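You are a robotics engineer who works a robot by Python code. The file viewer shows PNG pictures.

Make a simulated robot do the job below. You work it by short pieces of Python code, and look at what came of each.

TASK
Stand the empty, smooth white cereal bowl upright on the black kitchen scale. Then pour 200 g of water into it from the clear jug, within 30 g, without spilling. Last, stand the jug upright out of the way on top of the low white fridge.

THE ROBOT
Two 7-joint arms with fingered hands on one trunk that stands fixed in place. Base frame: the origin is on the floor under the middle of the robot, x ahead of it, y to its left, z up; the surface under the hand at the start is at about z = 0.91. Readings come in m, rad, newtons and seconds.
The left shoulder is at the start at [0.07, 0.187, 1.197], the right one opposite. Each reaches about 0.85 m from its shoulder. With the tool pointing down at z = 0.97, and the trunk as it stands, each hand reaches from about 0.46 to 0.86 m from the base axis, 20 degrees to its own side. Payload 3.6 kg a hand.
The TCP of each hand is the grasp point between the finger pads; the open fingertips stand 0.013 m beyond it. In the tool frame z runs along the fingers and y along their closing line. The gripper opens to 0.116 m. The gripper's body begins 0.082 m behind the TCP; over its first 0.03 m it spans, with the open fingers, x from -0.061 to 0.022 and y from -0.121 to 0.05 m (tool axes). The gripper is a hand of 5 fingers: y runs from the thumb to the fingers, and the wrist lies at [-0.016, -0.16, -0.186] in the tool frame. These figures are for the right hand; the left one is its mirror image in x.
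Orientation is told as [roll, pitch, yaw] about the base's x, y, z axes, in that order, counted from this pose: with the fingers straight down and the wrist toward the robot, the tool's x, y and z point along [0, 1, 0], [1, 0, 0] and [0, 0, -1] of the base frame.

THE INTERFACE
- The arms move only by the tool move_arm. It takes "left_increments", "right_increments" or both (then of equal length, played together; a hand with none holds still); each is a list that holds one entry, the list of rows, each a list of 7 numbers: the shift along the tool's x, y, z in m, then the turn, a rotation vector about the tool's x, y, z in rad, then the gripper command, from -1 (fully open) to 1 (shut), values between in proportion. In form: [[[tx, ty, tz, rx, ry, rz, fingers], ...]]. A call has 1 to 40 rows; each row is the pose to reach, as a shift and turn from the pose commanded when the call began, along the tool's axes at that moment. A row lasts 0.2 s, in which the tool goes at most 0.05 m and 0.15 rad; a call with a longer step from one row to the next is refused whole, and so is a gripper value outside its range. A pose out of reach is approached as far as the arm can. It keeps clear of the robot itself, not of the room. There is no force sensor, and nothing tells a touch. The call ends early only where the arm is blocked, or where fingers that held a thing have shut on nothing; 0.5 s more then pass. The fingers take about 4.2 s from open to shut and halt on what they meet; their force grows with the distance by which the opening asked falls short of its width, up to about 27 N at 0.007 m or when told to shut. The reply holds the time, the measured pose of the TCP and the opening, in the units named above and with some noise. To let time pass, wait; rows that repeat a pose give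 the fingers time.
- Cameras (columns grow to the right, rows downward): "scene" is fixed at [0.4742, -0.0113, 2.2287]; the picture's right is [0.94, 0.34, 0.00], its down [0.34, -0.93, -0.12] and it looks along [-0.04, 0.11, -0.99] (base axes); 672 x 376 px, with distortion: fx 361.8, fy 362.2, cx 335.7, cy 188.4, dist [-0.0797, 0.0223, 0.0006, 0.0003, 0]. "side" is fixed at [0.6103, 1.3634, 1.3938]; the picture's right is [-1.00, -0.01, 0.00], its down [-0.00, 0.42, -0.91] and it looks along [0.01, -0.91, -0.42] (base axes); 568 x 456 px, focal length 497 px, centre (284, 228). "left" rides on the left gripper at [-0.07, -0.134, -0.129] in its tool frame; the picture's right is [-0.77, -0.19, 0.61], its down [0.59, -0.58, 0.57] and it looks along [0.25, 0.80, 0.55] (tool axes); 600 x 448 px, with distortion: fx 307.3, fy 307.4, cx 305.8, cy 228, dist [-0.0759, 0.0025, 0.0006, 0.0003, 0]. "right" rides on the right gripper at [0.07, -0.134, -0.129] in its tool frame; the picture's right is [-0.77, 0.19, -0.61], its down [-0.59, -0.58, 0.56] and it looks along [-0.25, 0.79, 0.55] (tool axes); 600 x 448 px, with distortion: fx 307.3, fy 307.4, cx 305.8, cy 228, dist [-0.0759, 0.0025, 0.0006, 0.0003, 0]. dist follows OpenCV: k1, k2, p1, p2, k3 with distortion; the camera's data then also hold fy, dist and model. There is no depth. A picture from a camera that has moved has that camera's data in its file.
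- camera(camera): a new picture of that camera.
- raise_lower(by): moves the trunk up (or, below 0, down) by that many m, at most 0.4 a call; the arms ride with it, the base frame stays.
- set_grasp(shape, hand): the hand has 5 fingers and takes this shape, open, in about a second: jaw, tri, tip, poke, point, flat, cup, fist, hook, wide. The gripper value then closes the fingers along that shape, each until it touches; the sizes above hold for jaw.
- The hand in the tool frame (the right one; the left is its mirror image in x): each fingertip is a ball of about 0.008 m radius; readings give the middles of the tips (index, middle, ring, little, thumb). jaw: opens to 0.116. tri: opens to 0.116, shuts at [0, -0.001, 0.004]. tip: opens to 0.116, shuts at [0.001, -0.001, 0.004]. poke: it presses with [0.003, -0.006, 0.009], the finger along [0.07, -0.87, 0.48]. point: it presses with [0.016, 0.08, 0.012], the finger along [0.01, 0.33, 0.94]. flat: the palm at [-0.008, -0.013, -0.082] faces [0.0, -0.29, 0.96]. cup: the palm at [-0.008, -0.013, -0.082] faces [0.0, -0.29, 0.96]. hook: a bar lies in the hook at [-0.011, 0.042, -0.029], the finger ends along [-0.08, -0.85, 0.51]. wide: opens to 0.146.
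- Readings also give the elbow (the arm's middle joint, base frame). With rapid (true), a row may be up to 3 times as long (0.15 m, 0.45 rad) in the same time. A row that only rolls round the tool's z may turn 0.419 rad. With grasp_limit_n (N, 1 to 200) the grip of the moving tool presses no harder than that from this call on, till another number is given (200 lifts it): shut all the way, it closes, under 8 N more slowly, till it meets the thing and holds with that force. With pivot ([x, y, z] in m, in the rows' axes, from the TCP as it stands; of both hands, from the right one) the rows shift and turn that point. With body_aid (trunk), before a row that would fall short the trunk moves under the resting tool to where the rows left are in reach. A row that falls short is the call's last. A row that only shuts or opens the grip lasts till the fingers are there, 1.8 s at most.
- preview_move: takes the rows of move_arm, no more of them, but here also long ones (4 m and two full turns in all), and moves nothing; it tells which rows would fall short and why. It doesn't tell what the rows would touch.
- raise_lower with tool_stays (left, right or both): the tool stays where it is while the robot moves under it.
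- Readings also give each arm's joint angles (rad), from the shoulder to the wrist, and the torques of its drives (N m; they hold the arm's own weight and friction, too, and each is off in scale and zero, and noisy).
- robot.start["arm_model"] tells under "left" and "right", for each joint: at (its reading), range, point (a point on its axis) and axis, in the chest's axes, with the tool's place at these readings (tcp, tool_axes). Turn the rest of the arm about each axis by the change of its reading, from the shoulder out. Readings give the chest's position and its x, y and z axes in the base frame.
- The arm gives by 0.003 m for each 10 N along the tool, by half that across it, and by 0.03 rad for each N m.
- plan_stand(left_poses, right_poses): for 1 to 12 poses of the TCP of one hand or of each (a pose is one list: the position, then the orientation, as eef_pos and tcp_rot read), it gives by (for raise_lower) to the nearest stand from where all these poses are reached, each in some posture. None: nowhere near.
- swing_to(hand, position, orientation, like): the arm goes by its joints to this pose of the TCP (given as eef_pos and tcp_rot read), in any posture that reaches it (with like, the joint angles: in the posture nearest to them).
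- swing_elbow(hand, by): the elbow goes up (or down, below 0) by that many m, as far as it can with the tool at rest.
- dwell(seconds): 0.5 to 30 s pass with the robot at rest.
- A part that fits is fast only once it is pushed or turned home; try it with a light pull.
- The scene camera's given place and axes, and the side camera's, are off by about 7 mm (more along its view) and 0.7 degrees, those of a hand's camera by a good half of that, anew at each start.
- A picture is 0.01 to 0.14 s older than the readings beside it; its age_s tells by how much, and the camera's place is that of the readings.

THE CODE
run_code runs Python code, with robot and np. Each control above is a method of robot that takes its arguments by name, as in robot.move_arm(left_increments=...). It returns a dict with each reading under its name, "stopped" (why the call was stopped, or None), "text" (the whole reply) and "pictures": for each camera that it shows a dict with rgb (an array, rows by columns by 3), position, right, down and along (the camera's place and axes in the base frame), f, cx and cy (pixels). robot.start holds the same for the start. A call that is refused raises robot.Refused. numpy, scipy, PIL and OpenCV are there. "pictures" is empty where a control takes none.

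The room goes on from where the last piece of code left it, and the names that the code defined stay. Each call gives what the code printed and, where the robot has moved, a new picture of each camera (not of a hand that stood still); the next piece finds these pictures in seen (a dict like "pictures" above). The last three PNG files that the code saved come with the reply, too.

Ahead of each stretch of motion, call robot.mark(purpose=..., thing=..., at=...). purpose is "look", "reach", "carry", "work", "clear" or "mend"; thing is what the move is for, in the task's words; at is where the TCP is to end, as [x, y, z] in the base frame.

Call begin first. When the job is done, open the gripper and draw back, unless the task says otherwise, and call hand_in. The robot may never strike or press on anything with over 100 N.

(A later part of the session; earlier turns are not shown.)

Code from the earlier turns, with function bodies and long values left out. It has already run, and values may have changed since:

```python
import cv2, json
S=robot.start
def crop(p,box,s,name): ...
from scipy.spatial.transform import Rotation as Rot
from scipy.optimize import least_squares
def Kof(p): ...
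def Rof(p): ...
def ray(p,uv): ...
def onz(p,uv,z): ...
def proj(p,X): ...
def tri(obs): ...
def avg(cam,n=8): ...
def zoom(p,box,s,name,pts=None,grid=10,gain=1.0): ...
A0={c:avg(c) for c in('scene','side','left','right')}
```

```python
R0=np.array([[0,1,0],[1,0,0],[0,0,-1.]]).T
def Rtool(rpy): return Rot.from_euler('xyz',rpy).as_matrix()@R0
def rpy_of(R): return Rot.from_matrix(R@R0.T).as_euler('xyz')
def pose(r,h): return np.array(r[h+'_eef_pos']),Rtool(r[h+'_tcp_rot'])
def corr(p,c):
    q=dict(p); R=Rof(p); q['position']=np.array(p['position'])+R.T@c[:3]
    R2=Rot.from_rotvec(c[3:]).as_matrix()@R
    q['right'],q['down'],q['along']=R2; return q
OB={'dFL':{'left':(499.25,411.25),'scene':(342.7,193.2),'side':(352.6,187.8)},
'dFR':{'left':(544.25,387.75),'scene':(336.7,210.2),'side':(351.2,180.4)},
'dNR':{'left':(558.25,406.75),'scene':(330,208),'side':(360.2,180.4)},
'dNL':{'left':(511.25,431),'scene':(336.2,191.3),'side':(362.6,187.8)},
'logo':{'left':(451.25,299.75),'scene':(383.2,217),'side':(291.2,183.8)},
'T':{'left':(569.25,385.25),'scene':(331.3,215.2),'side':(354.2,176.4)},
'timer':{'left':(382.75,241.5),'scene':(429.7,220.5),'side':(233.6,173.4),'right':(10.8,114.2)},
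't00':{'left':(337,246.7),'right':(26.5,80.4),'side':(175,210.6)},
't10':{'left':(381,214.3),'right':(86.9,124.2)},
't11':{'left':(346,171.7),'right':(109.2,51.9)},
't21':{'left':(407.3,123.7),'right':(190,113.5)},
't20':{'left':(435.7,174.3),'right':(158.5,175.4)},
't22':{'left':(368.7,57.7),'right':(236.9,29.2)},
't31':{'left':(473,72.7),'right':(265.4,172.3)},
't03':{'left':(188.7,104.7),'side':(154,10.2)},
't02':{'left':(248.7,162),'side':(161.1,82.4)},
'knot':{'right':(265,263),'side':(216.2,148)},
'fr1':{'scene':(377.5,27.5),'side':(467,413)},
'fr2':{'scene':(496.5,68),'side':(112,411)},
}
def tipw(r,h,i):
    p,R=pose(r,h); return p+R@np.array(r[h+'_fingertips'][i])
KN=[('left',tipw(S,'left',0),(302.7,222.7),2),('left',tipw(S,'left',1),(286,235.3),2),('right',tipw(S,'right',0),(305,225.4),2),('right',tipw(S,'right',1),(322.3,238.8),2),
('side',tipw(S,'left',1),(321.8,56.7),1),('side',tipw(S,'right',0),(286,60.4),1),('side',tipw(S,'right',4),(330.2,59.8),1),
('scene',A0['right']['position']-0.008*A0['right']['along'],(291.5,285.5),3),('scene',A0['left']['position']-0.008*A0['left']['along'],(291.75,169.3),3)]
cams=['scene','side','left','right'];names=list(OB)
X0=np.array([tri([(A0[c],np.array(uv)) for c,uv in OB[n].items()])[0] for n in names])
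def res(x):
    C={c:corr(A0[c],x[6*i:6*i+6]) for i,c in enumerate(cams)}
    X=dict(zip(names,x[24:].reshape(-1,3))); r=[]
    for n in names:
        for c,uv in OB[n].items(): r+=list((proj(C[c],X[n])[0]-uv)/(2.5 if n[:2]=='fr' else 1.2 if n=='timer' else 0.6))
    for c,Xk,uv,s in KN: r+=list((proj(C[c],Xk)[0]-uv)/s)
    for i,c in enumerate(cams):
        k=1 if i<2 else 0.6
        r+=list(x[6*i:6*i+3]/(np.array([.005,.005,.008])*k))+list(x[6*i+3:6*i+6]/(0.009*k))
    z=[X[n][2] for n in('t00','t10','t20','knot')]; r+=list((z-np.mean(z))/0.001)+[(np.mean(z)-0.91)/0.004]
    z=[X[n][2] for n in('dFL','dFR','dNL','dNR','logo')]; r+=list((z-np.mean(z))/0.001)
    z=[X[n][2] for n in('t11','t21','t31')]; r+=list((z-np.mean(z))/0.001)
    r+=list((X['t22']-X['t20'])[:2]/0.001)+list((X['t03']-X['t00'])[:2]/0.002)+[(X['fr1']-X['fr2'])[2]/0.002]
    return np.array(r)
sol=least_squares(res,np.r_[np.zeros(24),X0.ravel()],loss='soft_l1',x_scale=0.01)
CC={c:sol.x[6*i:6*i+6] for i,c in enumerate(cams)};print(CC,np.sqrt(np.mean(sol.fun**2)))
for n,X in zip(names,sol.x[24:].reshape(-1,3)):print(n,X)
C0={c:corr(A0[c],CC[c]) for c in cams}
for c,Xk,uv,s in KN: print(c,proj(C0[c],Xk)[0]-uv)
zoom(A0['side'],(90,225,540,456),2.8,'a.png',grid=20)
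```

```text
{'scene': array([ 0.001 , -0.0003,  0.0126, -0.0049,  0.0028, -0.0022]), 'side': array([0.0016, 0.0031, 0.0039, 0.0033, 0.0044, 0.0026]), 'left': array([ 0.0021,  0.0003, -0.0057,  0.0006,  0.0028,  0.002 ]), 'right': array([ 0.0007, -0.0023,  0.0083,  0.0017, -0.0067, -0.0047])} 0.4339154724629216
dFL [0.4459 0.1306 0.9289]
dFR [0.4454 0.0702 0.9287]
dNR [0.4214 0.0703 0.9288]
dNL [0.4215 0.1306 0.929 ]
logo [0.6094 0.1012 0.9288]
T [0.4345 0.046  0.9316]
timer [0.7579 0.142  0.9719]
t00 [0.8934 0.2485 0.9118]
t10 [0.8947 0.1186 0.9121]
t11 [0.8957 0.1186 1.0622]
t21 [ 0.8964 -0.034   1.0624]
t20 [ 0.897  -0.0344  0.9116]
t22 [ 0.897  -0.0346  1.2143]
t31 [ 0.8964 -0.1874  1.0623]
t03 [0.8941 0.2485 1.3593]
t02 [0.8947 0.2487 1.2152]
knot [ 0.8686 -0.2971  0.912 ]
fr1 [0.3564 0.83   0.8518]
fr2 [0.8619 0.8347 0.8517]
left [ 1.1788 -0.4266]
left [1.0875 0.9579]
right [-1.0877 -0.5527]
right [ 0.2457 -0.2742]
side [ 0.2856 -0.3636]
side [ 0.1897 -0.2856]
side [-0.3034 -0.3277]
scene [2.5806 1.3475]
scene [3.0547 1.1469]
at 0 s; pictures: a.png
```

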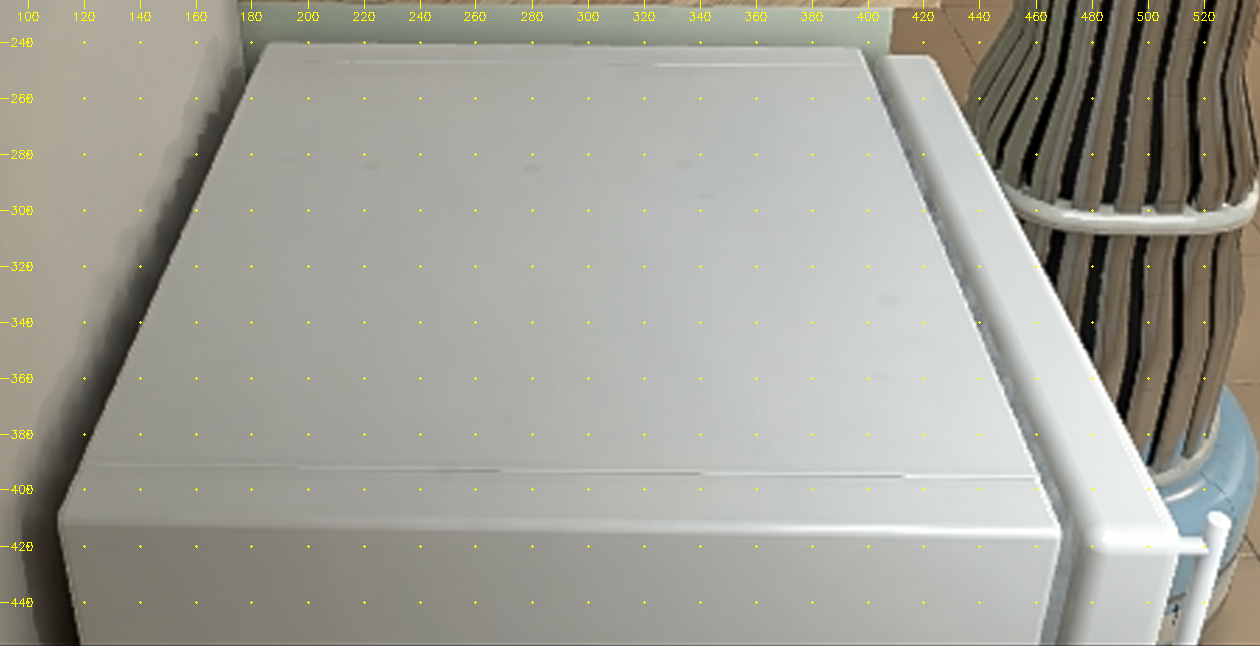

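```python
sc,sd,lc,rc=[C0[c] for c in cams]
print('fridge inner back corner',tri([(lc,np.array((343,276.5))),(sd,np.array((186,240.3)))]))
print('fridge',[onz(sd,uv,0.85) for uv in[(186,240.3),(397,242),(467,413),(112,411)]])
print('scale',[onz(sc,(240+u/4,140+v/4),0.929) for u,v in[(393,150),(625,228),(562,408),(332,326)]])
print('counter',onz(sd,(427,212.3),0.911))
def onplane(p,uv,X,n):
    o,v=ray(p,uv); n=np.array(n); return o+v*((np.array(X)-o)@n)/(v@n)
s=onplane(sc,(596,177),[0.902,0,0],[1,0,0]);print('shelf',s,onz(sc,(478,134),s[2]))
def fitcirc(obs,x0,zfix=None):
    def r(x):
        o=[]
        for p,uvs in obs:
            t=np.linspace(0,2*np.pi,2000); z=x[2] if zfix is None else zfix
            c=proj(p,np.c_[x[0]+x[3]*np.cos(t),x[1]+x[3]*np.sin(t),z+0*t])
            for uv in uvs: o.append(cv2.pointPolygonTest(c.astype(np.float32),(float(uv[0]),float(uv[1])),True))
        return o
    s=least_squares(r,x0,diff_step=1e-3); return s.x,np.round(s.fun,1)
Z=lambda x0,y0,s,L:[(x0+u/s,y0+v/s) for u,v in L]
print('bowl rim',fitcirc([(sc,Z(250,255,7,[(85,255),(243,95),(400,245),(130,142),(355,140),(355,365),(112,340)])),(sd,Z(330,118,14,[(143,207),(790,235),(420,131),(620,150),(250,150),(500,312)]))],[0.38,-0.26,0.98,0.075]))
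print('bowl foot',fitcirc([(sd,Z(330,118,14,[(335,512),(582,515),(470,543),(400,537),(540,537)]))],[0.38,-0.26,0.91,0.03],0.911))
rimR=Z(130,160,6,[(482,190),(500,125),(555,84),(610,74),(500,265),(560,350),(650,425),(740,468),(820,480),(890,456),(925,395)])
rimL=Z(480,25,6,[(110,300),(125,340),(200,359),(300,348),(400,320),(500,272),(565,215),(586,150),(560,102),(122,255)])
rimS=Z(250,255,7,[(910,450),(935,370),(1020,328),(1100,365),(935,525),(1000,570)])
print('jug rim',fitcirc([(rc,rimR),(lc,rimL),(sc,rimS)],[0.72,-0.19,1.12,0.05]))
watR=Z(130,160,6,[(470,520),(545,590),(585,700),(560,815),(500,865),(420,885),(330,870),(260,832)])
watL=Z(480,25,6,[(228,750),(270,672),(370,608),(480,582),(690,690),(260,825),(340,862),(430,870)])
watS=Z(225,80,11,[(340,646),(340,762),(160,700)])
print('water',fitcirc([(rc,watR),(lc,watL),(sd,watS)],[0.72,-0.19,0.95,0.05]))
print('juicer',fitcirc([(sc,Z(250,255,7,[(712,750),(985,750),(850,610),(945,655),(745,665),(960,830)])),(sd,Z(225,80,11,[(194,588),(570,590),(380,640),(380,535)]))],[0.72,-0.39,0.95,0.05]))
```

```text
fridge inner back corner (array([0.863, 0.285, 0.848]), [[-0.2, -0.4], [0.3, 0.3]])
fridge [array([0.8632, 0.2874, 0.85  ]), array([0.3535, 0.2879, 0.85  ]), array([0.3563, 0.8283, 0.85  ]), array([0.863, 0.833, 0.85 ])]
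scale [array([0.4116, 0.1813, 0.929 ]), array([0.6308, 0.1852, 0.929 ]), array([0.6296, 0.0154, 0.929 ]), array([0.414 , 0.0145, 0.929 ])]
counter [0.2792 0.2475 0.911 ]
shelf [0.902  0.2549 1.5618] [0.662  0.2548 1.5618]
bowl rim (array([ 0.3748, -0.2494,  0.9772,  0.0756]), array([-0.2,  0.2, -0. , -0.1, -0.1, -0. ,  0.2,  0.2,  0.2, -0.5, -0.2, -0.1, -0.8]))
bowl foot (array([ 0.374 , -0.2362,  0.9136,  0.0296]), array([ 0., -0.,  0., -0.,  0.]))
jug rim (array([ 0.7244, -0.1882,  1.1187,  0.0492]), array([-0. ,  0.2,  0.2, -0.3, -0. ,  0.6,  0.8,  0.5,  0.1, -0.1,  0.1,  0.4, -0.6,  0.1,  0.4, -0.1, -1. , -1.2, -0.1, -0.3,  0.2,  0.8, -0.2,
       -0.8, -0.1,  0.6, -0.2]))
water (array([ 0.7237, -0.1877,  0.9584,  0.0555]), array([ 0. ,  0.2,  0.9, -0.1, -0.3, -0.4, -0.1,  0.4, -0.3, -0.7, -0.7, -0.2,  0.2,  0.4,  0.3, -0.3, -0.3, -0.8,  1.1]))
juicer (array([ 0.7304, -0.3789,  0.9458,  0.066 ]), array([ 0.3, -0.4, -0.2,  0. ,  0.7, -0.3,  2. , -1.1, -1. ,  0.7]))
at 0 s; pictures: none, as the robot has not moved
```

```python
JA=np.array([0.724,-0.188,0.911])
def pol(X): d=X-JA; return np.round([np.hypot(*d[:2]),np.degrees(np.arctan2(d[1],d[0])),d[2]],4)
# spout outline
for z in(1.119,1.123):
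  print(z)
  for uv in Z(130,160,6,[(700,92),(780,130),(850,160),(880,180),(897,203),(910,240),(920,310)]): print('R',pol(onz(rc,uv,z)))
  for uv in Z(480,25,6,[(160,205),(205,150),(240,122),(280,107),(330,98),(400,88)]): print('L',pol(onz(lc,uv,z)))
# handle roots
X,e=tri([(rc,np.array(Z(130,160,6,[(485,445)])[0])),(lc,np.array(Z(480,25,6,[(440,425)])[0])),(sd,np.array(Z(225,80,11,[(478,267)])[0]))]);print('top root',pol(X),e)
X,e=tri([(rc,np.array(Z(130,160,6,[(215,770)])[0])),(sd,np.array(Z(225,80,11,[(515,686)])[0]))]);print('low root',pol(X),e)
print('scene outer',pol(onz(sc,(366.5,290.5),1.03)),pol(onz(sc,(366.5,290.5),1.0)))
for az in(150,155):
  n=[-np.sin(np.radians(az)),np.cos(np.radians(az)),0]
  print(az,'outer',[pol(onplane(sd,uv,JA,n))[[0,2]].tolist() for uv in Z(225,80,11,[(490,232),(540,213),(600,220),(660,270),(700,340),(711,410),(698,510),(665,605),(610,680),(540,707)])])
  print(az,'inner',[pol(onplane(sd,uv,JA,n))[[0,2]].tolist() for uv in Z(225,80,11,[(510,285),(555,262),(600,290),(630,345),(642,410),(630,510),(600,595),(555,660)])])
print('body',[pol(onplane(sd,uv,JA,[0.07,-1,0]))[[0,2]].tolist() for uv in Z(225,80,11,[(150,840),(140,700),(136,600),(145,470),(158,300),(155,210),(533,840),(538,720),(525,520),(505,330),(497,200),(502,140)])])
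```

```text
1.119
R [ 0.0503 27.1181  0.208 ]
R [0.0522 5.0722 0.208 ]
R [  0.0608 -11.1945   0.208 ]
R [  0.0639 -18.1046   0.208 ]
R [  0.063 -24.045   0.208]
R [  0.0584 -33.2078   0.208 ]
R [  0.0503 -53.6635   0.208 ]
L [0.0499 8.8527 0.208 ]
L [  0.0582 -12.3275   0.208 ]
L [  0.062 -22.338   0.208]
L [  0.06   -30.7684   0.208 ]
L [  0.0547 -41.51     0.208 ]
L [  0.0503 -58.934    0.208 ]
1.123
R [ 0.0451 30.6268  0.212 ]
R [0.0461 6.1817 0.212 ]
R [  0.0545 -11.8069   0.212 ]
R [  0.0577 -19.2997   0.212 ]
R [  0.0569 -25.7782   0.212 ]
R [  0.0528 -35.9047   0.212 ]
R [  0.0461 -58.554    0.212 ]
L [ 0.0446 15.0308  0.212 ]
L [ 0.0512 -9.2777  0.212 ]
L [  0.0545 -20.6573   0.212 ]
L [  0.0523 -30.1006   0.212 ]
L [  0.0471 -42.3196   0.212 ]
L [  0.0433 -62.4617   0.212 ]
top root [  0.0457 158.6242   0.1752] [[-0.7, -0.4], [1.0, -0.2], [-0.3, -0.1]]
low root [  0.0565 160.0205   0.0567] [[0.3, -0.4], [0.2, 0.1]]
scene outer [  0.1062 157.7552   0.119 ] [  0.1013 158.7704   0.089 ]
150 outer [[0.0546, 0.1867], [0.0709, 0.1934], [0.09, 0.1934], [0.109, 0.1819], [0.1216, 0.1645], [0.1252, 0.1459], [0.1212, 0.118], [0.1108, 0.0901], [0.0928, 0.0663], [0.0696, 0.0552]]
150 inner [[0.0609, 0.1729], [0.0756, 0.1807], [0.09, 0.1746], [0.0995, 0.1607], [0.1033, 0.1434], [0.0995, 0.1153], [0.0896, 0.0901], [0.0747, 0.0695]]
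155 outer [[0.0519, 0.1856], [0.0674, 0.1921], [0.0858, 0.1917], [0.104, 0.1798], [0.1161, 0.162], [0.1196, 0.1432], [0.1158, 0.1152], [0.1057, 0.0873], [0.0885, 0.0639], [0.0662, 0.0533]]
155 inner [[0.058, 0.1717], [0.0719, 0.1792], [0.0857, 0.1728], [0.0949, 0.1586], [0.0985, 0.1411], [0.0948, 0.1129], [0.0854, 0.0879], [0.0711, 0.0676]]
body [[0.0556, 0.0061], [0.0569, 0.0481], [0.0569, 0.0775], [0.0529, 0.115], [0.0474, 0.1629], [0.0473, 0.1878], [0.0566, 0.0043], [0.0584, 0.0405], [0.0551, 0.0993], [0.05, 0.1535], [0.0481, 0.1896], [0.0497, 0.2061]]
at 0 s; pictures: none, as the robot has not moved
```

```python
AM=S['arm_model']
def chest(r): return np.array(r['chest position']),np.array(r['chest axes']).T
def fk(h,q,r=S):
    m=AM[h]; R=np.eye(3); t=np.zeros(3); pts=[]
    for i in range(7):
        a=np.array(m['axis'][i]);a=a/np.linalg.norm(a);p=np.array(m['point'][i])
        pts.append(R@p+t)
        Ri=Rot.from_rotvec(a*(q[i]-m['at'][i])).as_matrix()
        t=R@(p-Ri@p)+t; R=R@Ri
    cp,cR=chest(r)
    return cp+cR@(R@np.array(m['tcp'])+t), cR@R@np.array(m['tool_axes']).T, np.array(pts)@cR.T+cp
def ik(h,p,R,q0,r=S,w=0.003):
    lo,hi=np.array(AM[h]['range']).T
    def f(q):
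        a,B,_=fk(h,q,r); return np.r_[a-p,0.3*Rot.from_matrix(B@R.T).as_rotvec(),w*(q-q0)]
    s=least_squares(f,np.clip(q0,lo+1e-3,hi-1e-3),bounds=(lo,hi)); return s.x,np.linalg.norm(s.fun[:6])
print(fk('right',S['right_joint angles']))
d2r=np.radians
def Rz(a): return Rot.from_euler('z',a,degrees=True).as_matrix()
def Rx(a): return Rot.from_euler('x',a,degrees=True).as_matrix()
def Ry(a): return Rot.from_euler('y',a,degrees=True).as_matrix()
def dirv(a): return np.array([np.cos(d2r(a)),np.sin(d2r(a)),0])
def Rside(azz,pitch=0):
    x=np.array([0,0,1.]);z=np.array([1.,0,0]); return Rz(azz)@Ry(pitch)@np.c_[x,np.cross(z,x),z]
def Rbowl(az,tilt,roll): return Rz(az)@Ry(-tilt)@R0@Ry(roll)
CMD={h:pose(S,h) for h in('left','right')}
for h in CMD: CMD[h]=(CMD[h][0],R0.copy())
def rows_of(h,poses,base=None):
    p0,Rc=base or CMD[h]
    return [[*map(float,Rc.T@(p-p0)),*map(float,Rot.from_matrix(Rc.T@R).as_rotvec()),float(g)] for p,R,g in poses]
def P6(p,R): return [*map(float,p),*map(float,rpy_of(R))]
BC=np.array([0.3748,-0.249,0.911])
q=np.array(S['right_joint angles'])
def show(n,p,R):
    global q
    q,e=ik('right',p,R,q); pts=fk('right',q)[2]; print(n,'tcp',p.round(3),'err %.4f'%e,q.round(2),'elb',pts[3].round(2),'wr',pts[5].round(3))
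    return (p,R,0)
L=[]
Rb=Rbowl(60,38,8); print(Rb@np.array([-0.044,0.011,-0.017]))
L+=[show('bowl',BC-0.064*dirv(60)+[0,0,0.043],Rb)]
L+=[show('scale',np.array([0.54,0.1,0.929])-0.064*dirv(60)+[0,0,0.043],Rb)]
Rg=Rside(72,10); pg=JA+[0,0,0.135]+0.015*dirv(72)
L+=[show('prejug',pg-0.11*dirv(72),Rg)]
L+=[show('jug',pg,Rg)]
RJ0=Rz(-21); Tp=RJ0.T@(pg-JA); TR=RJ0.T@Rg
LIP=np.array([0.063,0,0.208])
def jugpose(lip,az,t):
    RJ=Rz(az)@Ry(t); o=np.array(lip)-RJ@LIP; return o+RJ@Tp,RJ@TR
for t,z in((0,1.16),(30,1.12),(60,1.05),(85,1.02),(40,1.12),(0,1.23)): L+=[show('pour%d'%t,*jugpose([0.525,0.075,z],55,t))]
for az in(10,):
  for xy in([0.48,0.39],[0.5,0.43]):
    RJ=Rz(az); L+=[show('fridge',np.r_[xy,0.85]+RJ@Tp,RJ@TR)]
print(robot.preview_move(right_increments=[rows_of('right',L)])['text'])
```

```text
(array([ 0.5611, -0.2312,  1.2144]), array([[-0.0006,  1.0001,  0.0015],
       [ 1.    ,  0.0006, -0.0013],
       [-0.0015,  0.0015, -1.0001]]), array([[ 0.0483, -0.1249,  1.1811],
       [ 0.0683, -0.189 ,  1.1921],
       [ 0.1301, -0.2588,  1.1845],
       [ 0.2903, -0.4101,  1.1882],
       [ 0.3416, -0.3694,  1.2594],
       [ 0.4007, -0.2472,  1.4006],
       [ 0.4416, -0.2472,  1.3638]]))
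[ 0.0408 -0.0212  0.0152]
bowl tcp [ 0.343 -0.304  0.954] err 0.0001 [ 0.17  0.35  0.97  1.71  1.88 -2.01 -0.98] elb [ 0.09 -0.32  0.9 ] wr [ 0.26  -0.532  0.999]
scale tcp [0.508 0.045 0.972] err 0.0001 [ 0.43 -0.24  0.32  1.87  1.1  -1.48 -0.94] elb [ 0.17 -0.12  0.9 ] wr [ 0.425 -0.183  1.017]
prejug tcp [ 0.695 -0.278  1.046] err 0.0001 [ 0.83  0.13  0.93  1.45  0.84 -1.3   0.36] elb [ 0.28 -0.22  0.97] wr [ 0.485 -0.406  1.062]
jug tcp [ 0.729 -0.174  1.046] err 0.0000 [ 0.88 -0.07  0.83  1.47  0.68 -1.14  0.39] elb [ 0.29 -0.15  0.97] wr [ 0.519 -0.301  1.062]
pour0 tcp [0.476 0.031 1.087] err 0.0000 [ 0.91 -0.07  0.51  1.43  1.34 -2.01  0.41] elb [ 0.29 -0.14  0.98] wr [ 0.549 -0.203  1.103]
pour30 tcp [0.46  0.008 1.089] err 0.0000 [ 0.94  0.24  0.15  1.47  1.51 -2.01  0.91] elb [ 0.32 -0.22  1.01] wr [ 0.55  -0.203  1.178]
pour60 tcp [0.458 0.006 1.069] err 0.0000 [ 1.13  0.46 -0.28  1.28  1.7  -2.01  1.2 ] elb [ 0.35 -0.26  1.07] wr [ 0.583 -0.156  1.207]
pour85 tcp [0.468 0.019 1.077] err 0.0002 [ 1.51  0.51 -0.91  0.88  2.07 -2.01  1.26] elb [ 0.38 -0.23  1.18] wr [ 0.629 -0.089  1.228]
pour40 tcp [0.458 0.005 1.105] err 0.0001 [ 1.12  0.74 -0.52  1.44  2.06 -1.58  0.96] elb [ 0.33 -0.33  1.1 ] wr [ 0.557 -0.192  1.214]
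pour0 tcp [0.476 0.031 1.157] err 0.0000 [ 0.95  0.57 -0.26  1.47  2.1  -1.35  0.47] elb [ 0.32 -0.31  1.04] wr [ 0.549 -0.203  1.173]
fridge tcp [0.477 0.405 0.985] err 0.0004 [ 0.62 -0.4  -0.63  1.27  0.12 -0.42  1.35] elb [ 0.19 -0.04  0.94] wr [0.363 0.187 1.001]
fridge tcp [0.497 0.445 0.985] err 0.0002 [ 0.89 -0.4  -0.7   0.98 -0.11 -0.29  1.83] elb [ 0.24 -0.02  0.99] wr [0.383 0.227 1.002]
right hand would fall short: row 11 (row 11: the arm would meet the robot's body; short by 0.006 m and 0.017 rad; another posture of the arm reaches the last pose; with body_aid the robot looks for a place from which the rows are in reach)
right fingertips at the last pose, as now bent (base frame): [[0.56, 0.466, 0.993], [0.56, 0.462, 0.974], [0.562, 0.455, 0.957], [0.567, 0.433, 0.945], [0.431, 0.433, 0.984]]
at 0 s; pictures: scene, side
```

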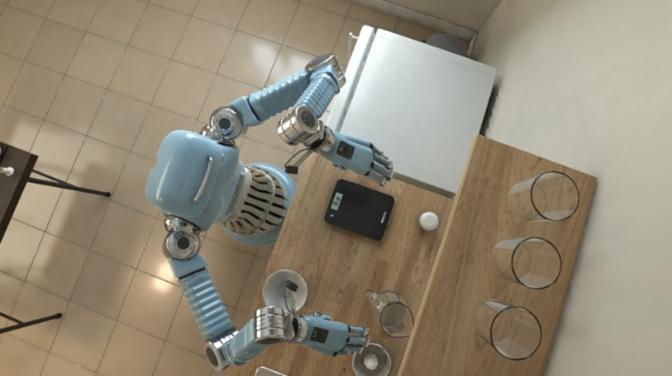

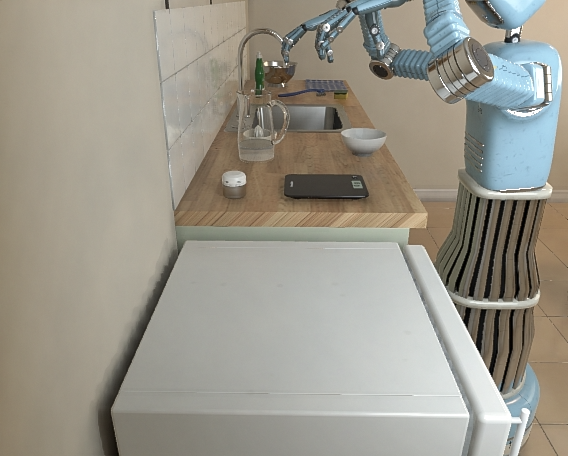

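```python
def RsideL(azz,pitch=0):
    x=np.array([0,0,-1.]);z=np.array([1.,0,0]); return Rz(azz)@Ry(pitch)@np.c_[x,np.cross(z,x),z]
for azz in(-100,-111,-120):
    p=JA+[0,0,0.135]+0.015*dirv(azz); R=RsideL(azz,10)
    ql,e=ik('left',p,R,np.array(S['left_joint angles'])); pts=fk('left',ql)[2]
    print(azz,e,ql.round(2),pts[3],pts[5],np.linalg.norm(pts[5]-pts[1]))
    print(robot.plan_stand(left_poses=[P6(p,R)])['text'])
    print(robot.preview_move(left_increments=[rows_of('left',[(p-0.11*dirv(azz),R,-1),(p,R,-1)])])['text'].split('\n')[0])
for az in(10,25):
  for xy in([0.5,0.39],[0.55,0.39],[0.55,0.43],[0.5,0.45],[0.6,0.40]):
    RJ=Rz(az); p,R=np.r_[xy,0.85]+RJ@Tp,RJ@TR
    print(az,xy,robot.plan_stand(right_poses=[P6(p,R)])['text'])
    print('   ',robot.preview_move(right_increments=[rows_of('right',L[2:10]+[(p+[0,0,0.15],R,0),(p,R,0)])])['text'].split('\n')[0])
```

```text
-100 0.00023103091633769896 [ 1.12  0.04 -0.27  0.83  1.34 -0.5   0.49] [0.3362 0.1344 1.0385] [0.5958 0.0086 1.0626] 0.5726565333870469
by: -0.3
every row is in reach
-111 0.0012251362503647094 [ 1.35 -0.    0.02  0.34  1.62 -0.79 -0.08] [0.3597 0.1103 1.1049] [0.6345 0.0294 1.0629] 0.6012967023865222
by: -0.3
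left hand would fall short: row 1, 2 (row 1: the arm is stretched; short by 0.018 m and 0.052 rad; another posture of the arm reaches the last pose; with body_aid the robot looks for a place from which the rows are in reach)
-120 0.02423853565532586 [ 1.43  0.03  0.07  0.2   1.65 -0.93 -0.18] [0.3668 0.1121 1.1295] [0.6413 0.0426 1.069 ] 0.6028843665240211
by: -0.3
left hand would fall short: row 1, 2 (row 1: the arm is stretched; short by 0.062 m and 0.192 rad; the last pose is in reach with the trunk moved by -0.2 m; with body_aid the robot looks for a place from which the rows are in reach)
10 [0.5, 0.39] by: -0.1
    every row is in reach
10 [0.55, 0.39] by: -0.1
    every row is in reach
10 [0.55, 0.43] by: -0.1
    every row is in reach
10 [0.5, 0.45] by: -0.1
    every row is in reach
10 [0.6, 0.4] by: -0.1
    every row is in reach
25 [0.5, 0.39] by: -0.1
    every row is in reach
25 [0.55, 0.39] by: -0.1
    every row is in reach
25 [0.55, 0.43] by: -0.1
    right hand would fall short: row 10 (row 10: the arm would meet the robot's body; short by 0.019 m and 0.0 rad; the last pose is in reach with the trunk moved by -0.1 m; with body_aid the robot looks for a place from which the rows are in reach)
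25 [0.5, 0.45] by: -0.1
    every row is in reach
25 [0.6, 0.4] by: None
    right hand would fall short: row 10 (row 10: the arm is stretched; short by 0.078 m and 0.0 rad; the last pose is in reach with the trunk moved by -0.15 m; with body_aid the robot looks for a place from which the rows are in reach)
at 0 s; pictures: scene, side
```

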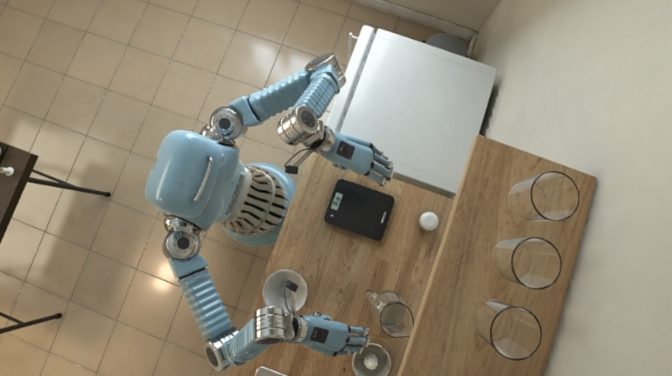

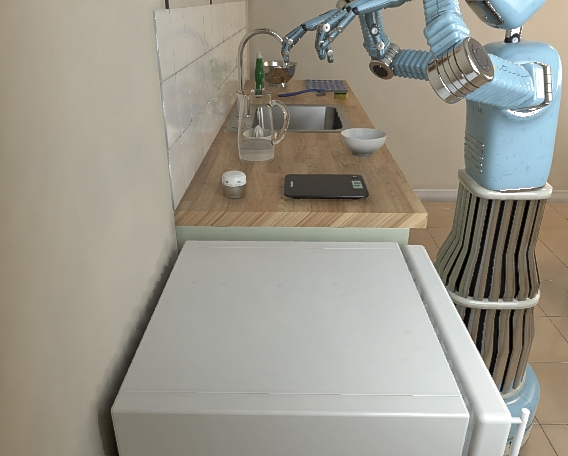

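```python
from scipy.interpolate import CubicSpline, PchipInterpolator
from scipy.spatial.transform import Slerp, RotationSpline
pl,Rl=pose(S,'left');pr,Rr=pose(S,'right')
for n,uv,x in[('thumb1',(374.2,30.4),0.012),('thumb2',(379.6,45.1),0.012),('ttip',(380.5,55.5),0),('lMCP',(355,10.5),.05),('lPIP',(340,28.7),.055),('lDIP',(331,38.7),.05),('rPIP',(326,27),.04),('rDIP',(320.5,43),.035)]:
    print(n,Rl.T@(onplane(sd,uv,pl+Rl@[x,0,0],[0,1,0])-pl))
for n,uv in[('iMCP',(303,27)),('iPIP',(290,41)),('iDIP',(286,53))]: print(n,Rr.T@(onplane(sd,uv,pr+Rr@[0.02,0,0],[0,1,0])-pr))
nb=BC-sd['position'];nb[2]=0
for uv in Z(330,118,14,[(143,207),(160,270),(180,330),(215,390),(265,445),(790,235),(778,290),(757,345),(720,400),(665,450)]):
    X=onplane(sd,uv,BC,nb)-BC; print(round(np.hypot(*X[:2]),4),round(X[2],4))
def timed(f,vmax=0.04,wmax=0.12,ramp=3,nmin=2):
    """f(s)->(p,R,g), s in 0..1; rows with eased ends"""
    s=np.linspace(0,1,401); Q=[f(x) for x in s]
    d=[max(np.linalg.norm(b[0]-a[0])/vmax,Rot.from_matrix(a[1].T@b[1]).magnitude()/wmax,1e-7) for a,b in zip(Q,Q[1:])]
    c=np.r_[0,np.cumsum(d)]; n=max(nmin,int(np.ceil(c[-1])))
    while True:
        k=np.arange(n)+0.5; v=np.minimum(1,np.minimum(k,n-k)/ramp)
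        if v.sum()>=c[-1]: break
        n+=1
    u=np.cumsum(v)/v.sum()*c[-1]
    return [f(float(np.interp(x,c,s))) for x in u]
def path(W,ts=None,**k):
    if ts is None:
        d=[max(np.linalg.norm(b[0]-a[0])/0.04,Rot.from_matrix(a[1].T@b[1]).magnitude()/0.12,1e-3) for a,b in zip(W,W[1:])]
        ts=np.r_[0,np.cumsum(d)]/np.sum(d); ts[-1]=1
    P=PchipInterpolator(ts,np.array([w[0] for w in W])); Rs=Slerp(ts,Rot.from_matrix([w[1] for w in W]))
    return timed(lambda s:(P(s),Rs(min(s,1)).as_matrix(),float(np.interp(s,ts,[w[2] for w in W]))),**k)
G={'left':-1,'right':-1}; LAST=S; LOG=[]
def cur(h='right'): return (CMD[h][0],CMD[h][1],G[h])
def report(r,h='right'):
    p,R=pose(r,h); print('t',r['time'],'stopped',r['stopped'],'pos',p,'err',p-CMD[h][0],'rot err',Rot.from_matrix(R@CMD[h][1].T).as_rotvec(),'gap',r[h+'_finger_gap'])
    print(' q',r[h+'_joint angles'],'elbow',r[h+'_elbow'],'tq',r[h+'_joint torques'],'chest',r['chest position']); print(' tips',r[h+'_fingertips'])
def go(L,h='right',quiet=False,**k):
    global LAST
    r=robot.move_arm(**{h+'_increments':[rows_of(h,L)]},**k); LAST=r; LOG.append({a:b for a,b in r.items() if a!='pictures'})
    CMD[h]=(np.array(L[-1][0]),L[-1][1]); G[h]=L[-1][2]
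    if r['stopped']: print(r['text'])
    if not quiet: report(r,h)
    return r
def sim(L,h='right',every=3):
    q=np.array(LAST[h+'_joint angles'])
    for i,(p,R,g) in enumerate(L):
        q,e=ik(h,p,R,q,LAST); pts=fk(h,q,LAST)[2]
        if i%every==0 or i==len(L)-1: print(i,p.round(3),'e%.4f'%e,q.round(2),'elb',pts[3].round(2),'wr',pts[5].round(2))
def prev(L,h='right'): print(len(L),robot.preview_move(**{h+'_increments':[rows_of(h,L)]})['text'])
azb=55; Rb=Rbowl(azb,38,8)
def bowlgrasp(C,az,r=0.067,h=0.045): return C-r*dirv(az)+0.006*dirv(az+90)+[0,0,h]
pgb=bowlgrasp(BC,azb); ppre=pgb+[0,0,0.085]-0.025*dirv(azb)
L1=path([cur(),(ppre+[0.02,0.0,0.06],Rbowl(azb-10,31,7),0.24),(ppre,Rb,0.24)])
sim(L1); prev(L1+[(pgb,Rb,0.24)])
```

```text
thumb1 [ 0.0121 -0.0478 -0.0498]
thumb2 [ 0.0121 -0.0623 -0.0191]
ttip [ 0.0001 -0.0682  0.0043]
lMCP [ 0.0501  0.0015 -0.0911]
lPIP [ 0.055   0.0318 -0.0556]
lDIP [ 0.05    0.0498 -0.0352]
rPIP [ 0.04    0.0609 -0.0581]
rDIP [ 0.035   0.0714 -0.0252]
iMCP [ 0.0202  0.017  -0.0892]
iPIP [ 0.0202  0.055  -0.0506]
iDIP [ 0.0201  0.0668 -0.0168]
0.075 0.0653
0.0703 0.0504
0.0648 0.0362
0.0558 0.022
0.0433 0.0091
0.075 0.0649
0.0734 0.0518
0.0697 0.0385
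0.0622 0.025
0.0505 0.0123
0 [ 0.556 -0.233  1.214] e0.0000 [ 1.2   1.1  -0.19  1.92  1.06 -1.82  0.7 ] elb [ 0.29 -0.41  1.18] wr [ 0.39 -0.25  1.4 ]
3 [ 0.479 -0.27   1.203] e0.0000 [ 0.76  1.12  0.36  2.15  1.28 -1.75  0.5 ] elb [ 0.22 -0.45  1.12] wr [ 0.31 -0.34  1.36]
6 [ 0.399 -0.305  1.165] e0.0000 [ 0.43  0.83  0.92  2.23  1.57 -1.79  0.09] elb [ 0.16 -0.43  1.01] wr [ 0.23 -0.44  1.29]
9 [ 0.344 -0.321  1.111] e0.0000 [ 0.31  0.57  1.15  2.12  1.85 -1.89 -0.31] elb [ 0.13 -0.38  0.94] wr [ 0.2  -0.5   1.19]
12 [ 0.318 -0.321  1.047] e0.0000 [ 0.24  0.41  1.16  1.93  1.99 -2.01 -0.61] elb [ 0.11 -0.34  0.91] wr [ 0.21 -0.54  1.09]
13 [ 0.317 -0.321  1.041] e0.0000 [ 0.22  0.41  1.15  1.91  2.   -2.01 -0.64] elb [ 0.11 -0.34  0.91] wr [ 0.21 -0.54  1.09]
15 every row is in reach
right fingertips at the last pose, as now bent (base frame): [[0.355, -0.251, 0.994], [0.372, -0.26, 0.992], [0.386, -0.272, 0.994], [0.395, -0.291, 1.007], [0.303, -0.342, 0.912]]
at 0 s; pictures: scene, side
```

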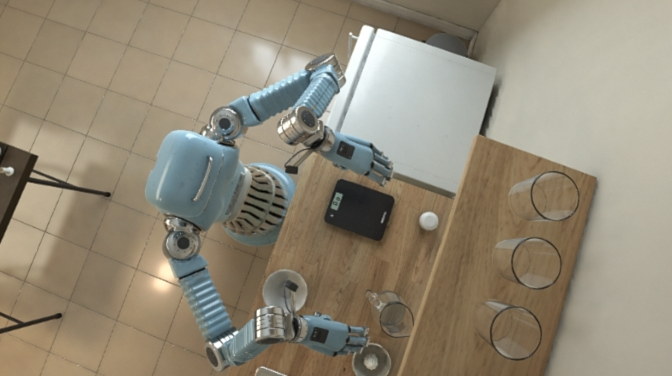

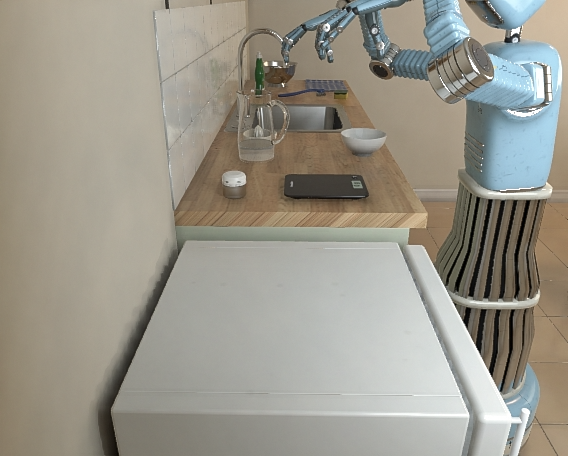

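```python
azb=50; Rb=Rbowl(azb,35,8)
pgb=bowlgrasp(BC,azb,0.069); ppre=pgb+[0,0,0.085]-0.025*dirv(azb)
L1=path([cur(),(ppre+[0.02,0.0,0.06],Rbowl(azb-10,29,7),0.24),(ppre,Rb,0.24)])
L1=[(p,R,0.24) for p,R,g in L1]
robot.mark(purpose='reach',thing='white cereal bowl',at=pgb.tolist())
r=go(L1)
```

```text
t 3.0 stopped None pos [ 0.312  -0.3171  1.0413] err [0.0022 0.0001 0.0003] rot err [ 0.0034 -0.0024  0.0016] gap 0.044
 q [-0.035, 0.504, 1.026, 2.011, 2.072, -1.726, -0.714] elbow [0.0283, -0.3632, 0.9221] tq [3.85, 11.38, 1.65, 3.59, 1.43, 1.14, 0.15] chest [0.0286, -0.0004, 1.183]
 tips [[0.0094, 0.0284, 0.005], [-0.0094, 0.0298, 0.003], [-0.028, 0.0305, -0.0001], [-0.0431, 0.0337, -0.0175], [0.0004, -0.0302, 0.0046]]
at 3 s; pictures: scene, right, side
```

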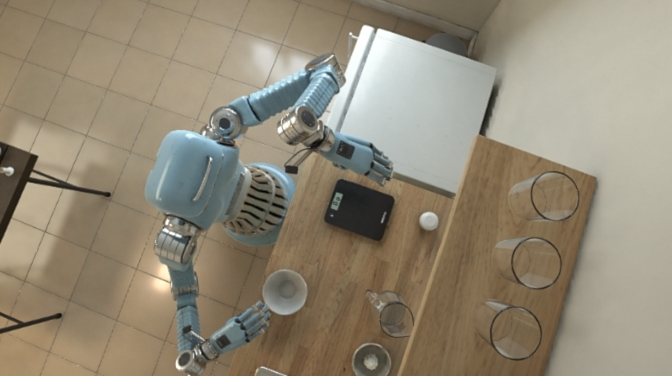

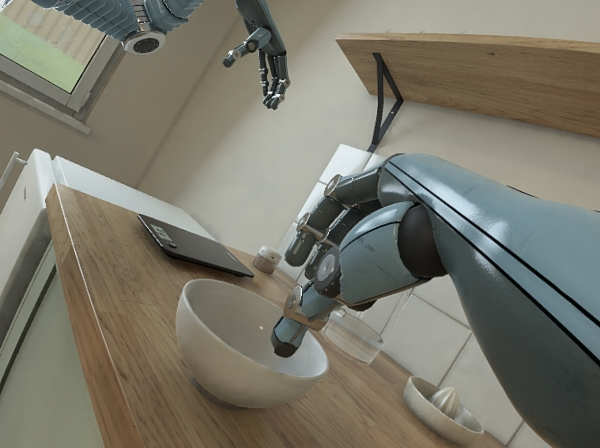

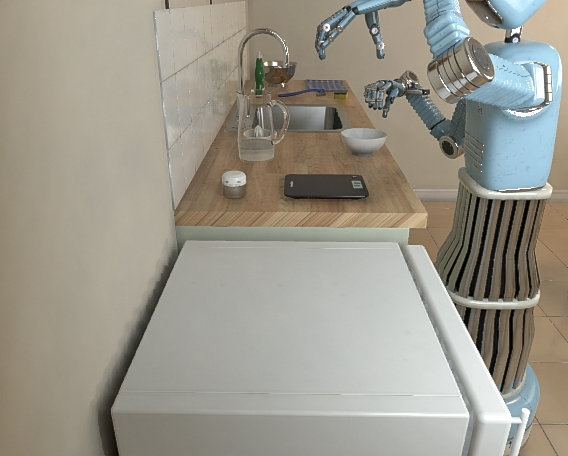

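```python
def cam(c,n=4): return corr(avg(c,n),CC[c])
def circ(C,r,n=36):
    t=np.linspace(0,2*np.pi,n,endpoint=False); return np.array(C)+r*np.c_[np.cos(t),np.sin(t),0*t]
r1=cam('right'); s1=cam('scene'); d1=cam('side')
tips=np.array([tipw(LAST,'right',i) for i in range(5)])
pts=np.r_[circ(BC+[0,0,0.066],0.0755),circ(BC,0.03,12),tips]
zoom(r1,(160,220,400,420),5,'a.png',proj(r1,np.r_[pts,circ(JA+[0,0,0.047],0.055)]),grid=20)
zoom(s1,(200,255,420,376),6,'b.png',proj(s1,pts),grid=20)
zoom(d1,(330,60,480,170),8,'c.png',proj(d1,pts))
```

```text
at 3 s; pictures: a.png, b.png, c.png
```

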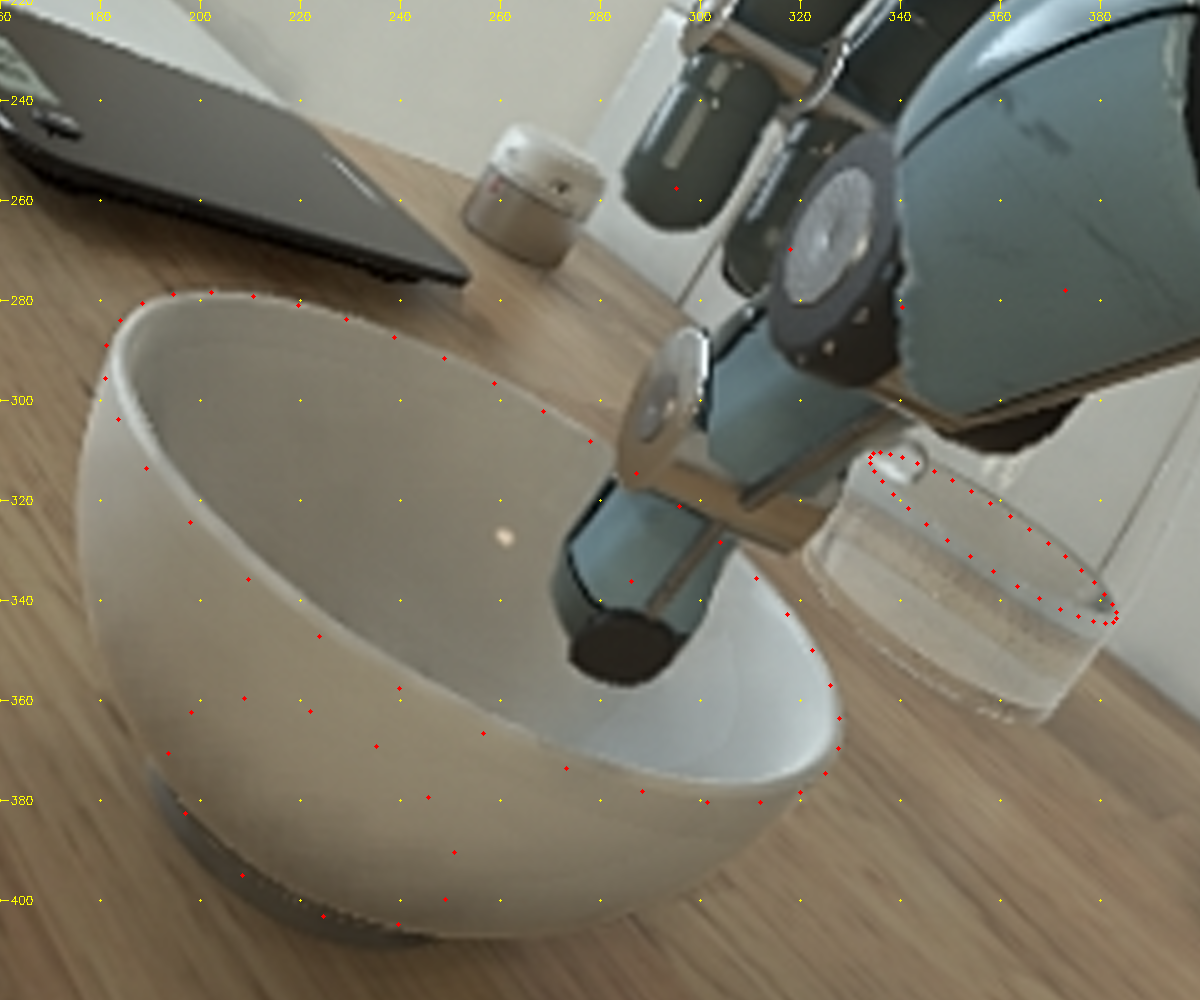

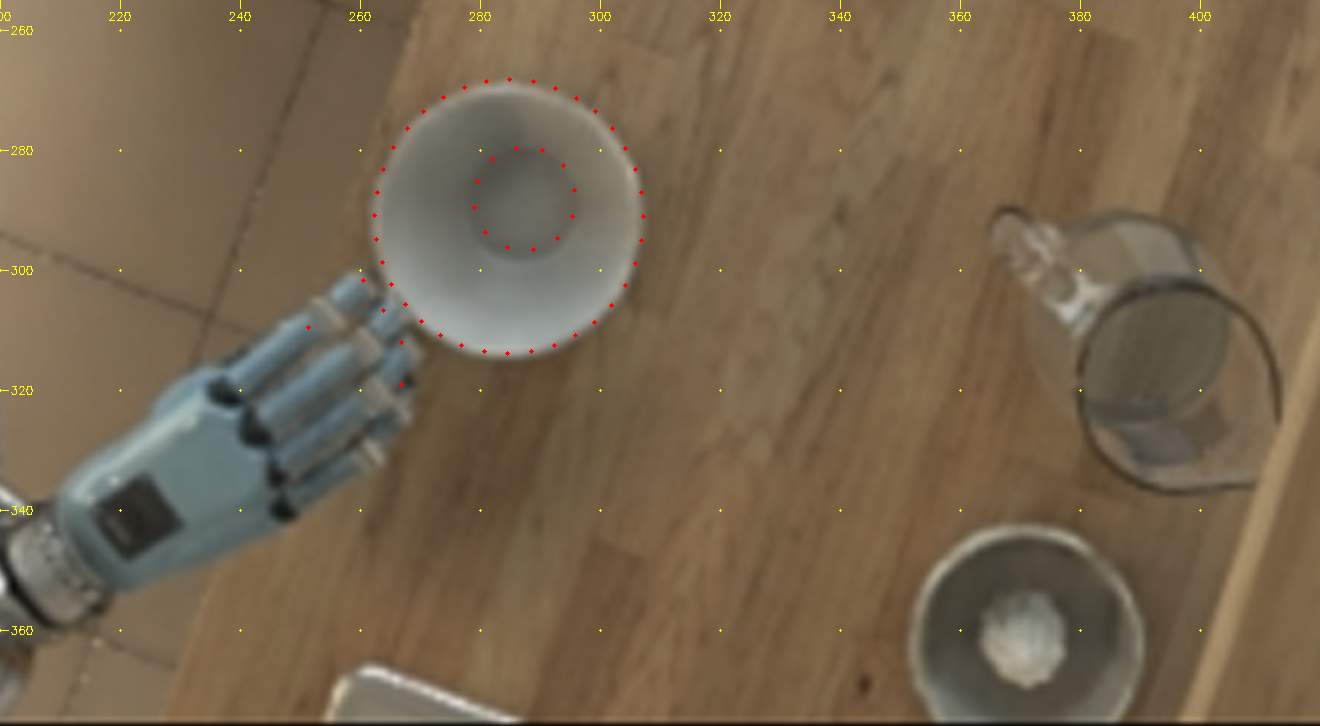

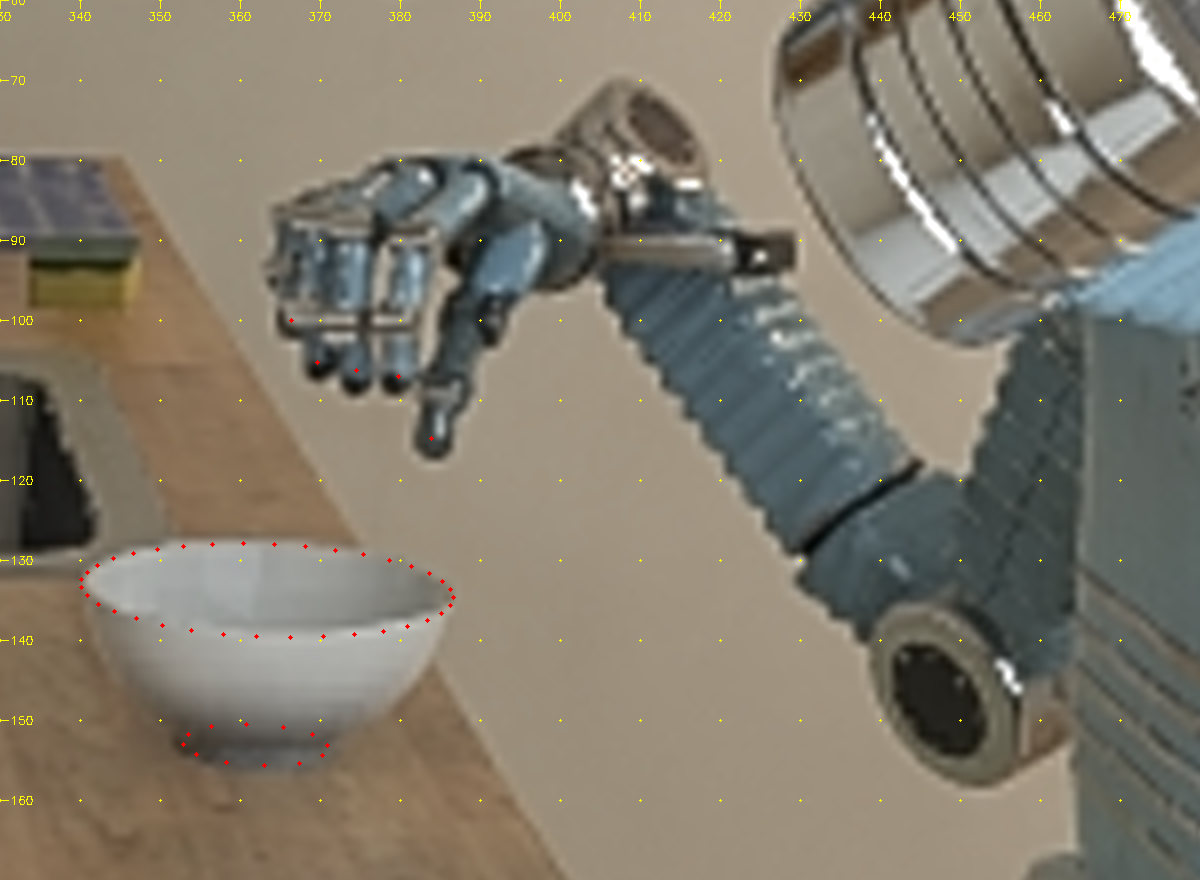

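```python
BC=np.array([0.3745,-0.250,0.911])
pgb=bowlgrasp(BC,azb,0.068)
robot.mark(purpose='reach',thing='white cereal bowl',at=pgb.tolist())
LAST=robot.swing_elbow(hand='right',by=0.22); report(LAST)
L2=path([cur(),(pgb+[0,0,0.04]-0.013*dirv(azb),Rb,0.24),(pgb,Rb,0.36)],vmax=0.02)
sim(L2)
r=go(L2)
```

```text
t 4.7 stopped None pos [ 0.312  -0.3171  1.0413] err [0.0022 0.0001 0.0003] rot err [ 0.0026 -0.0018  0.0016] gap 0.0439
 q [-0.812, 1.171, 0.682, 1.976, 2.857, -1.04, -1.517] elbow [-0.092, -0.4728, 1.137] tq [1.12, 7.93, 6.55, 1.6, 1.54, -0.12, 0.14] chest [0.0288, -0.0003, 1.1836]
 tips [[0.0094, 0.0284, 0.005], [-0.0094, 0.0298, 0.003], [-0.028, 0.0305, -0.0001], [-0.0431, 0.0337, -0.0175], [0.0004, -0.0302, 0.0046]]
0 [ 0.31  -0.317  1.038] e0.0000 [-0.81  1.17  0.67  1.97  2.85 -1.04 -1.52] elb [-0.09 -0.47  1.14] wr [ 0.19 -0.52  1.1 ]
3 [ 0.317 -0.309  0.998] e0.0000 [-0.72  1.15  0.52  1.95  2.81 -1.01 -1.59] elb [-0.08 -0.47  1.12] wr [ 0.2  -0.52  1.06]
6 [ 0.326 -0.299  0.959] e0.0000 [-0.63  1.12  0.37  1.9   2.77 -0.99 -1.66] elb [-0.07 -0.47  1.09] wr [ 0.21 -0.51  1.02]
7 [ 0.326 -0.298  0.956] e0.0000 [-0.62  1.12  0.36  1.9   2.77 -0.99 -1.66] elb [-0.07 -0.47  1.09] wr [ 0.21 -0.51  1.01]
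t 6.8 stopped None pos [ 0.3272 -0.2986  0.9579] err [ 0.001  -0.0004  0.0019] rot err [ 0.0033 -0.0087  0.0031] gap 0.0397
 q [-0.501, 0.895, 0.475, 1.909, 2.475, -1.121, -1.403] elbow [-0.0747, -0.4371, 1.0263] tq [-0.55, 9.37, 4.5, 2.41, 0.41, 0.26, 0.15] chest [0.0287, -0.0, 1.1832]
 tips [[0.0086, 0.0261, 0.0053], [-0.0093, 0.0278, 0.0047], [-0.0283, 0.0283, -0.0006], [-0.044, 0.0295, -0.0171], [-0.0002, -0.0267, 0.0051]]
at 7 s; pictures: scene, right, side
```

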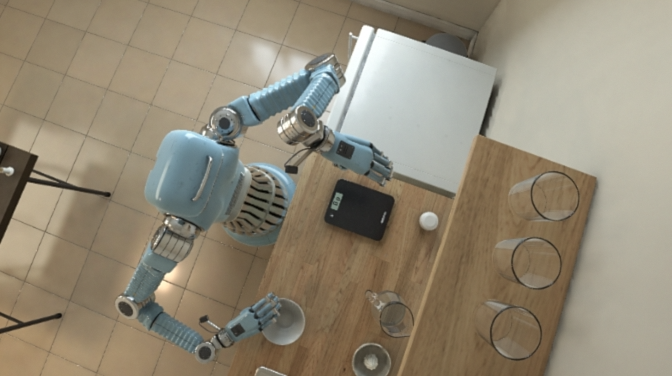

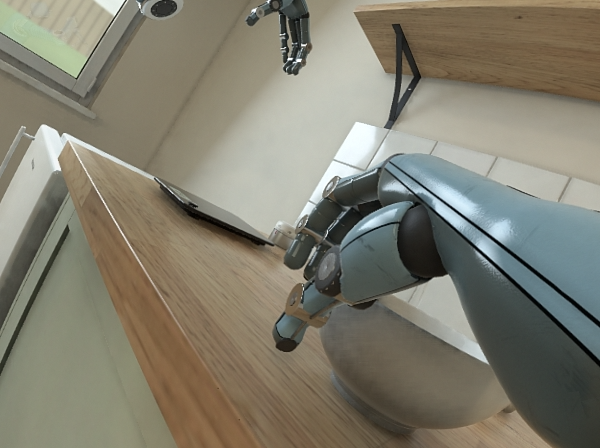

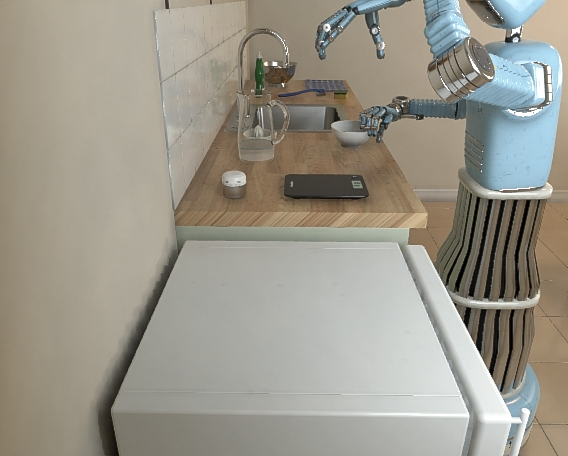

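```python
r1=cam('right'); s1=cam('scene'); d1=cam('side')
tips=np.array([tipw(LAST,'right',i) for i in range(5)]);print(tips)
pts=np.r_[circ(BC+[0,0,0.066],0.0755),tips]
zoom(r1,(250,200,560,448),4,'a.png',proj(r1,tips),grid=20,gain=1.4)
zoom(s1,(200,255,400,376),6,'b.png',proj(s1,pts),grid=20)
zoom(d1,(315,85,435,170),10,'c.png',proj(d1,pts))
print(LOG[-1]['text'])
```

```text
[[ 0.3352 -0.2745  0.9697]
 [ 0.3504 -0.284   0.9692]
 [ 0.3647 -0.2974  0.9717]
 [ 0.3738 -0.3143  0.984 ]
 [ 0.3148 -0.3128  0.9383]]
time: 6.8
left_eef_pos: [0.4753, 0.1631, 1.2678]
left_tcp_rot: [0.001, 0.0, 0.001]
left_finger_gap: 0.1158
left_shape: jaw
left_fingertips: [[-0.0088, 0.0661, 0.0048], [0.0101, 0.0656, 0.0053], [0.0284, 0.0667, -0.0005], [0.0442, 0.0658, -0.02], [-0.0001, -0.0672, 0.0041]]
left_joint angles: [1.534, 1.131, -0.36, 2.077, 1.29, -2.009, 1.044]
left_joint torques: [13.04, 4.18, 5.69, -1.75, -1.12, 0.78, 0.07]
left_elbow: [0.2949, 0.3947, 1.2627]
right_eef_pos: [0.3272, -0.2986, 0.9579]
right_tcp_rot: [0.134, -0.619, 0.879]
right_finger_gap: 0.0397
right_shape: jaw
right_fingertips: [[0.0086, 0.0261, 0.0053], [-0.0093, 0.0278, 0.0047], [-0.0283, 0.0283, -0.0006], [-0.044, 0.0295, -0.0171], [-0.0002, -0.0267, 0.0051]]
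right_joint angles: [-0.501, 0.895, 0.475, 1.909, 2.475, -1.121, -1.403]
right_joint torques: [-0.55, 9.37, 4.5, 2.41, 0.41, 0.26, 0.15]
right_elbow: [-0.0747, -0.4371, 1.0263]
right joints allow a turn about the tool's z of: [0.873, -2.793]
trunk travel left (down, up): [-0.375, 0.387]
chest position: [0.0287, -0.0, 1.1832]
chest axes: [[0.9954, 0.0, -0.0954], [0.0, 1.0, -0.0001], [0.0954, 0.0001, 0.9954]]
at 7 s; pictures: a.png, b.png, c.png
```

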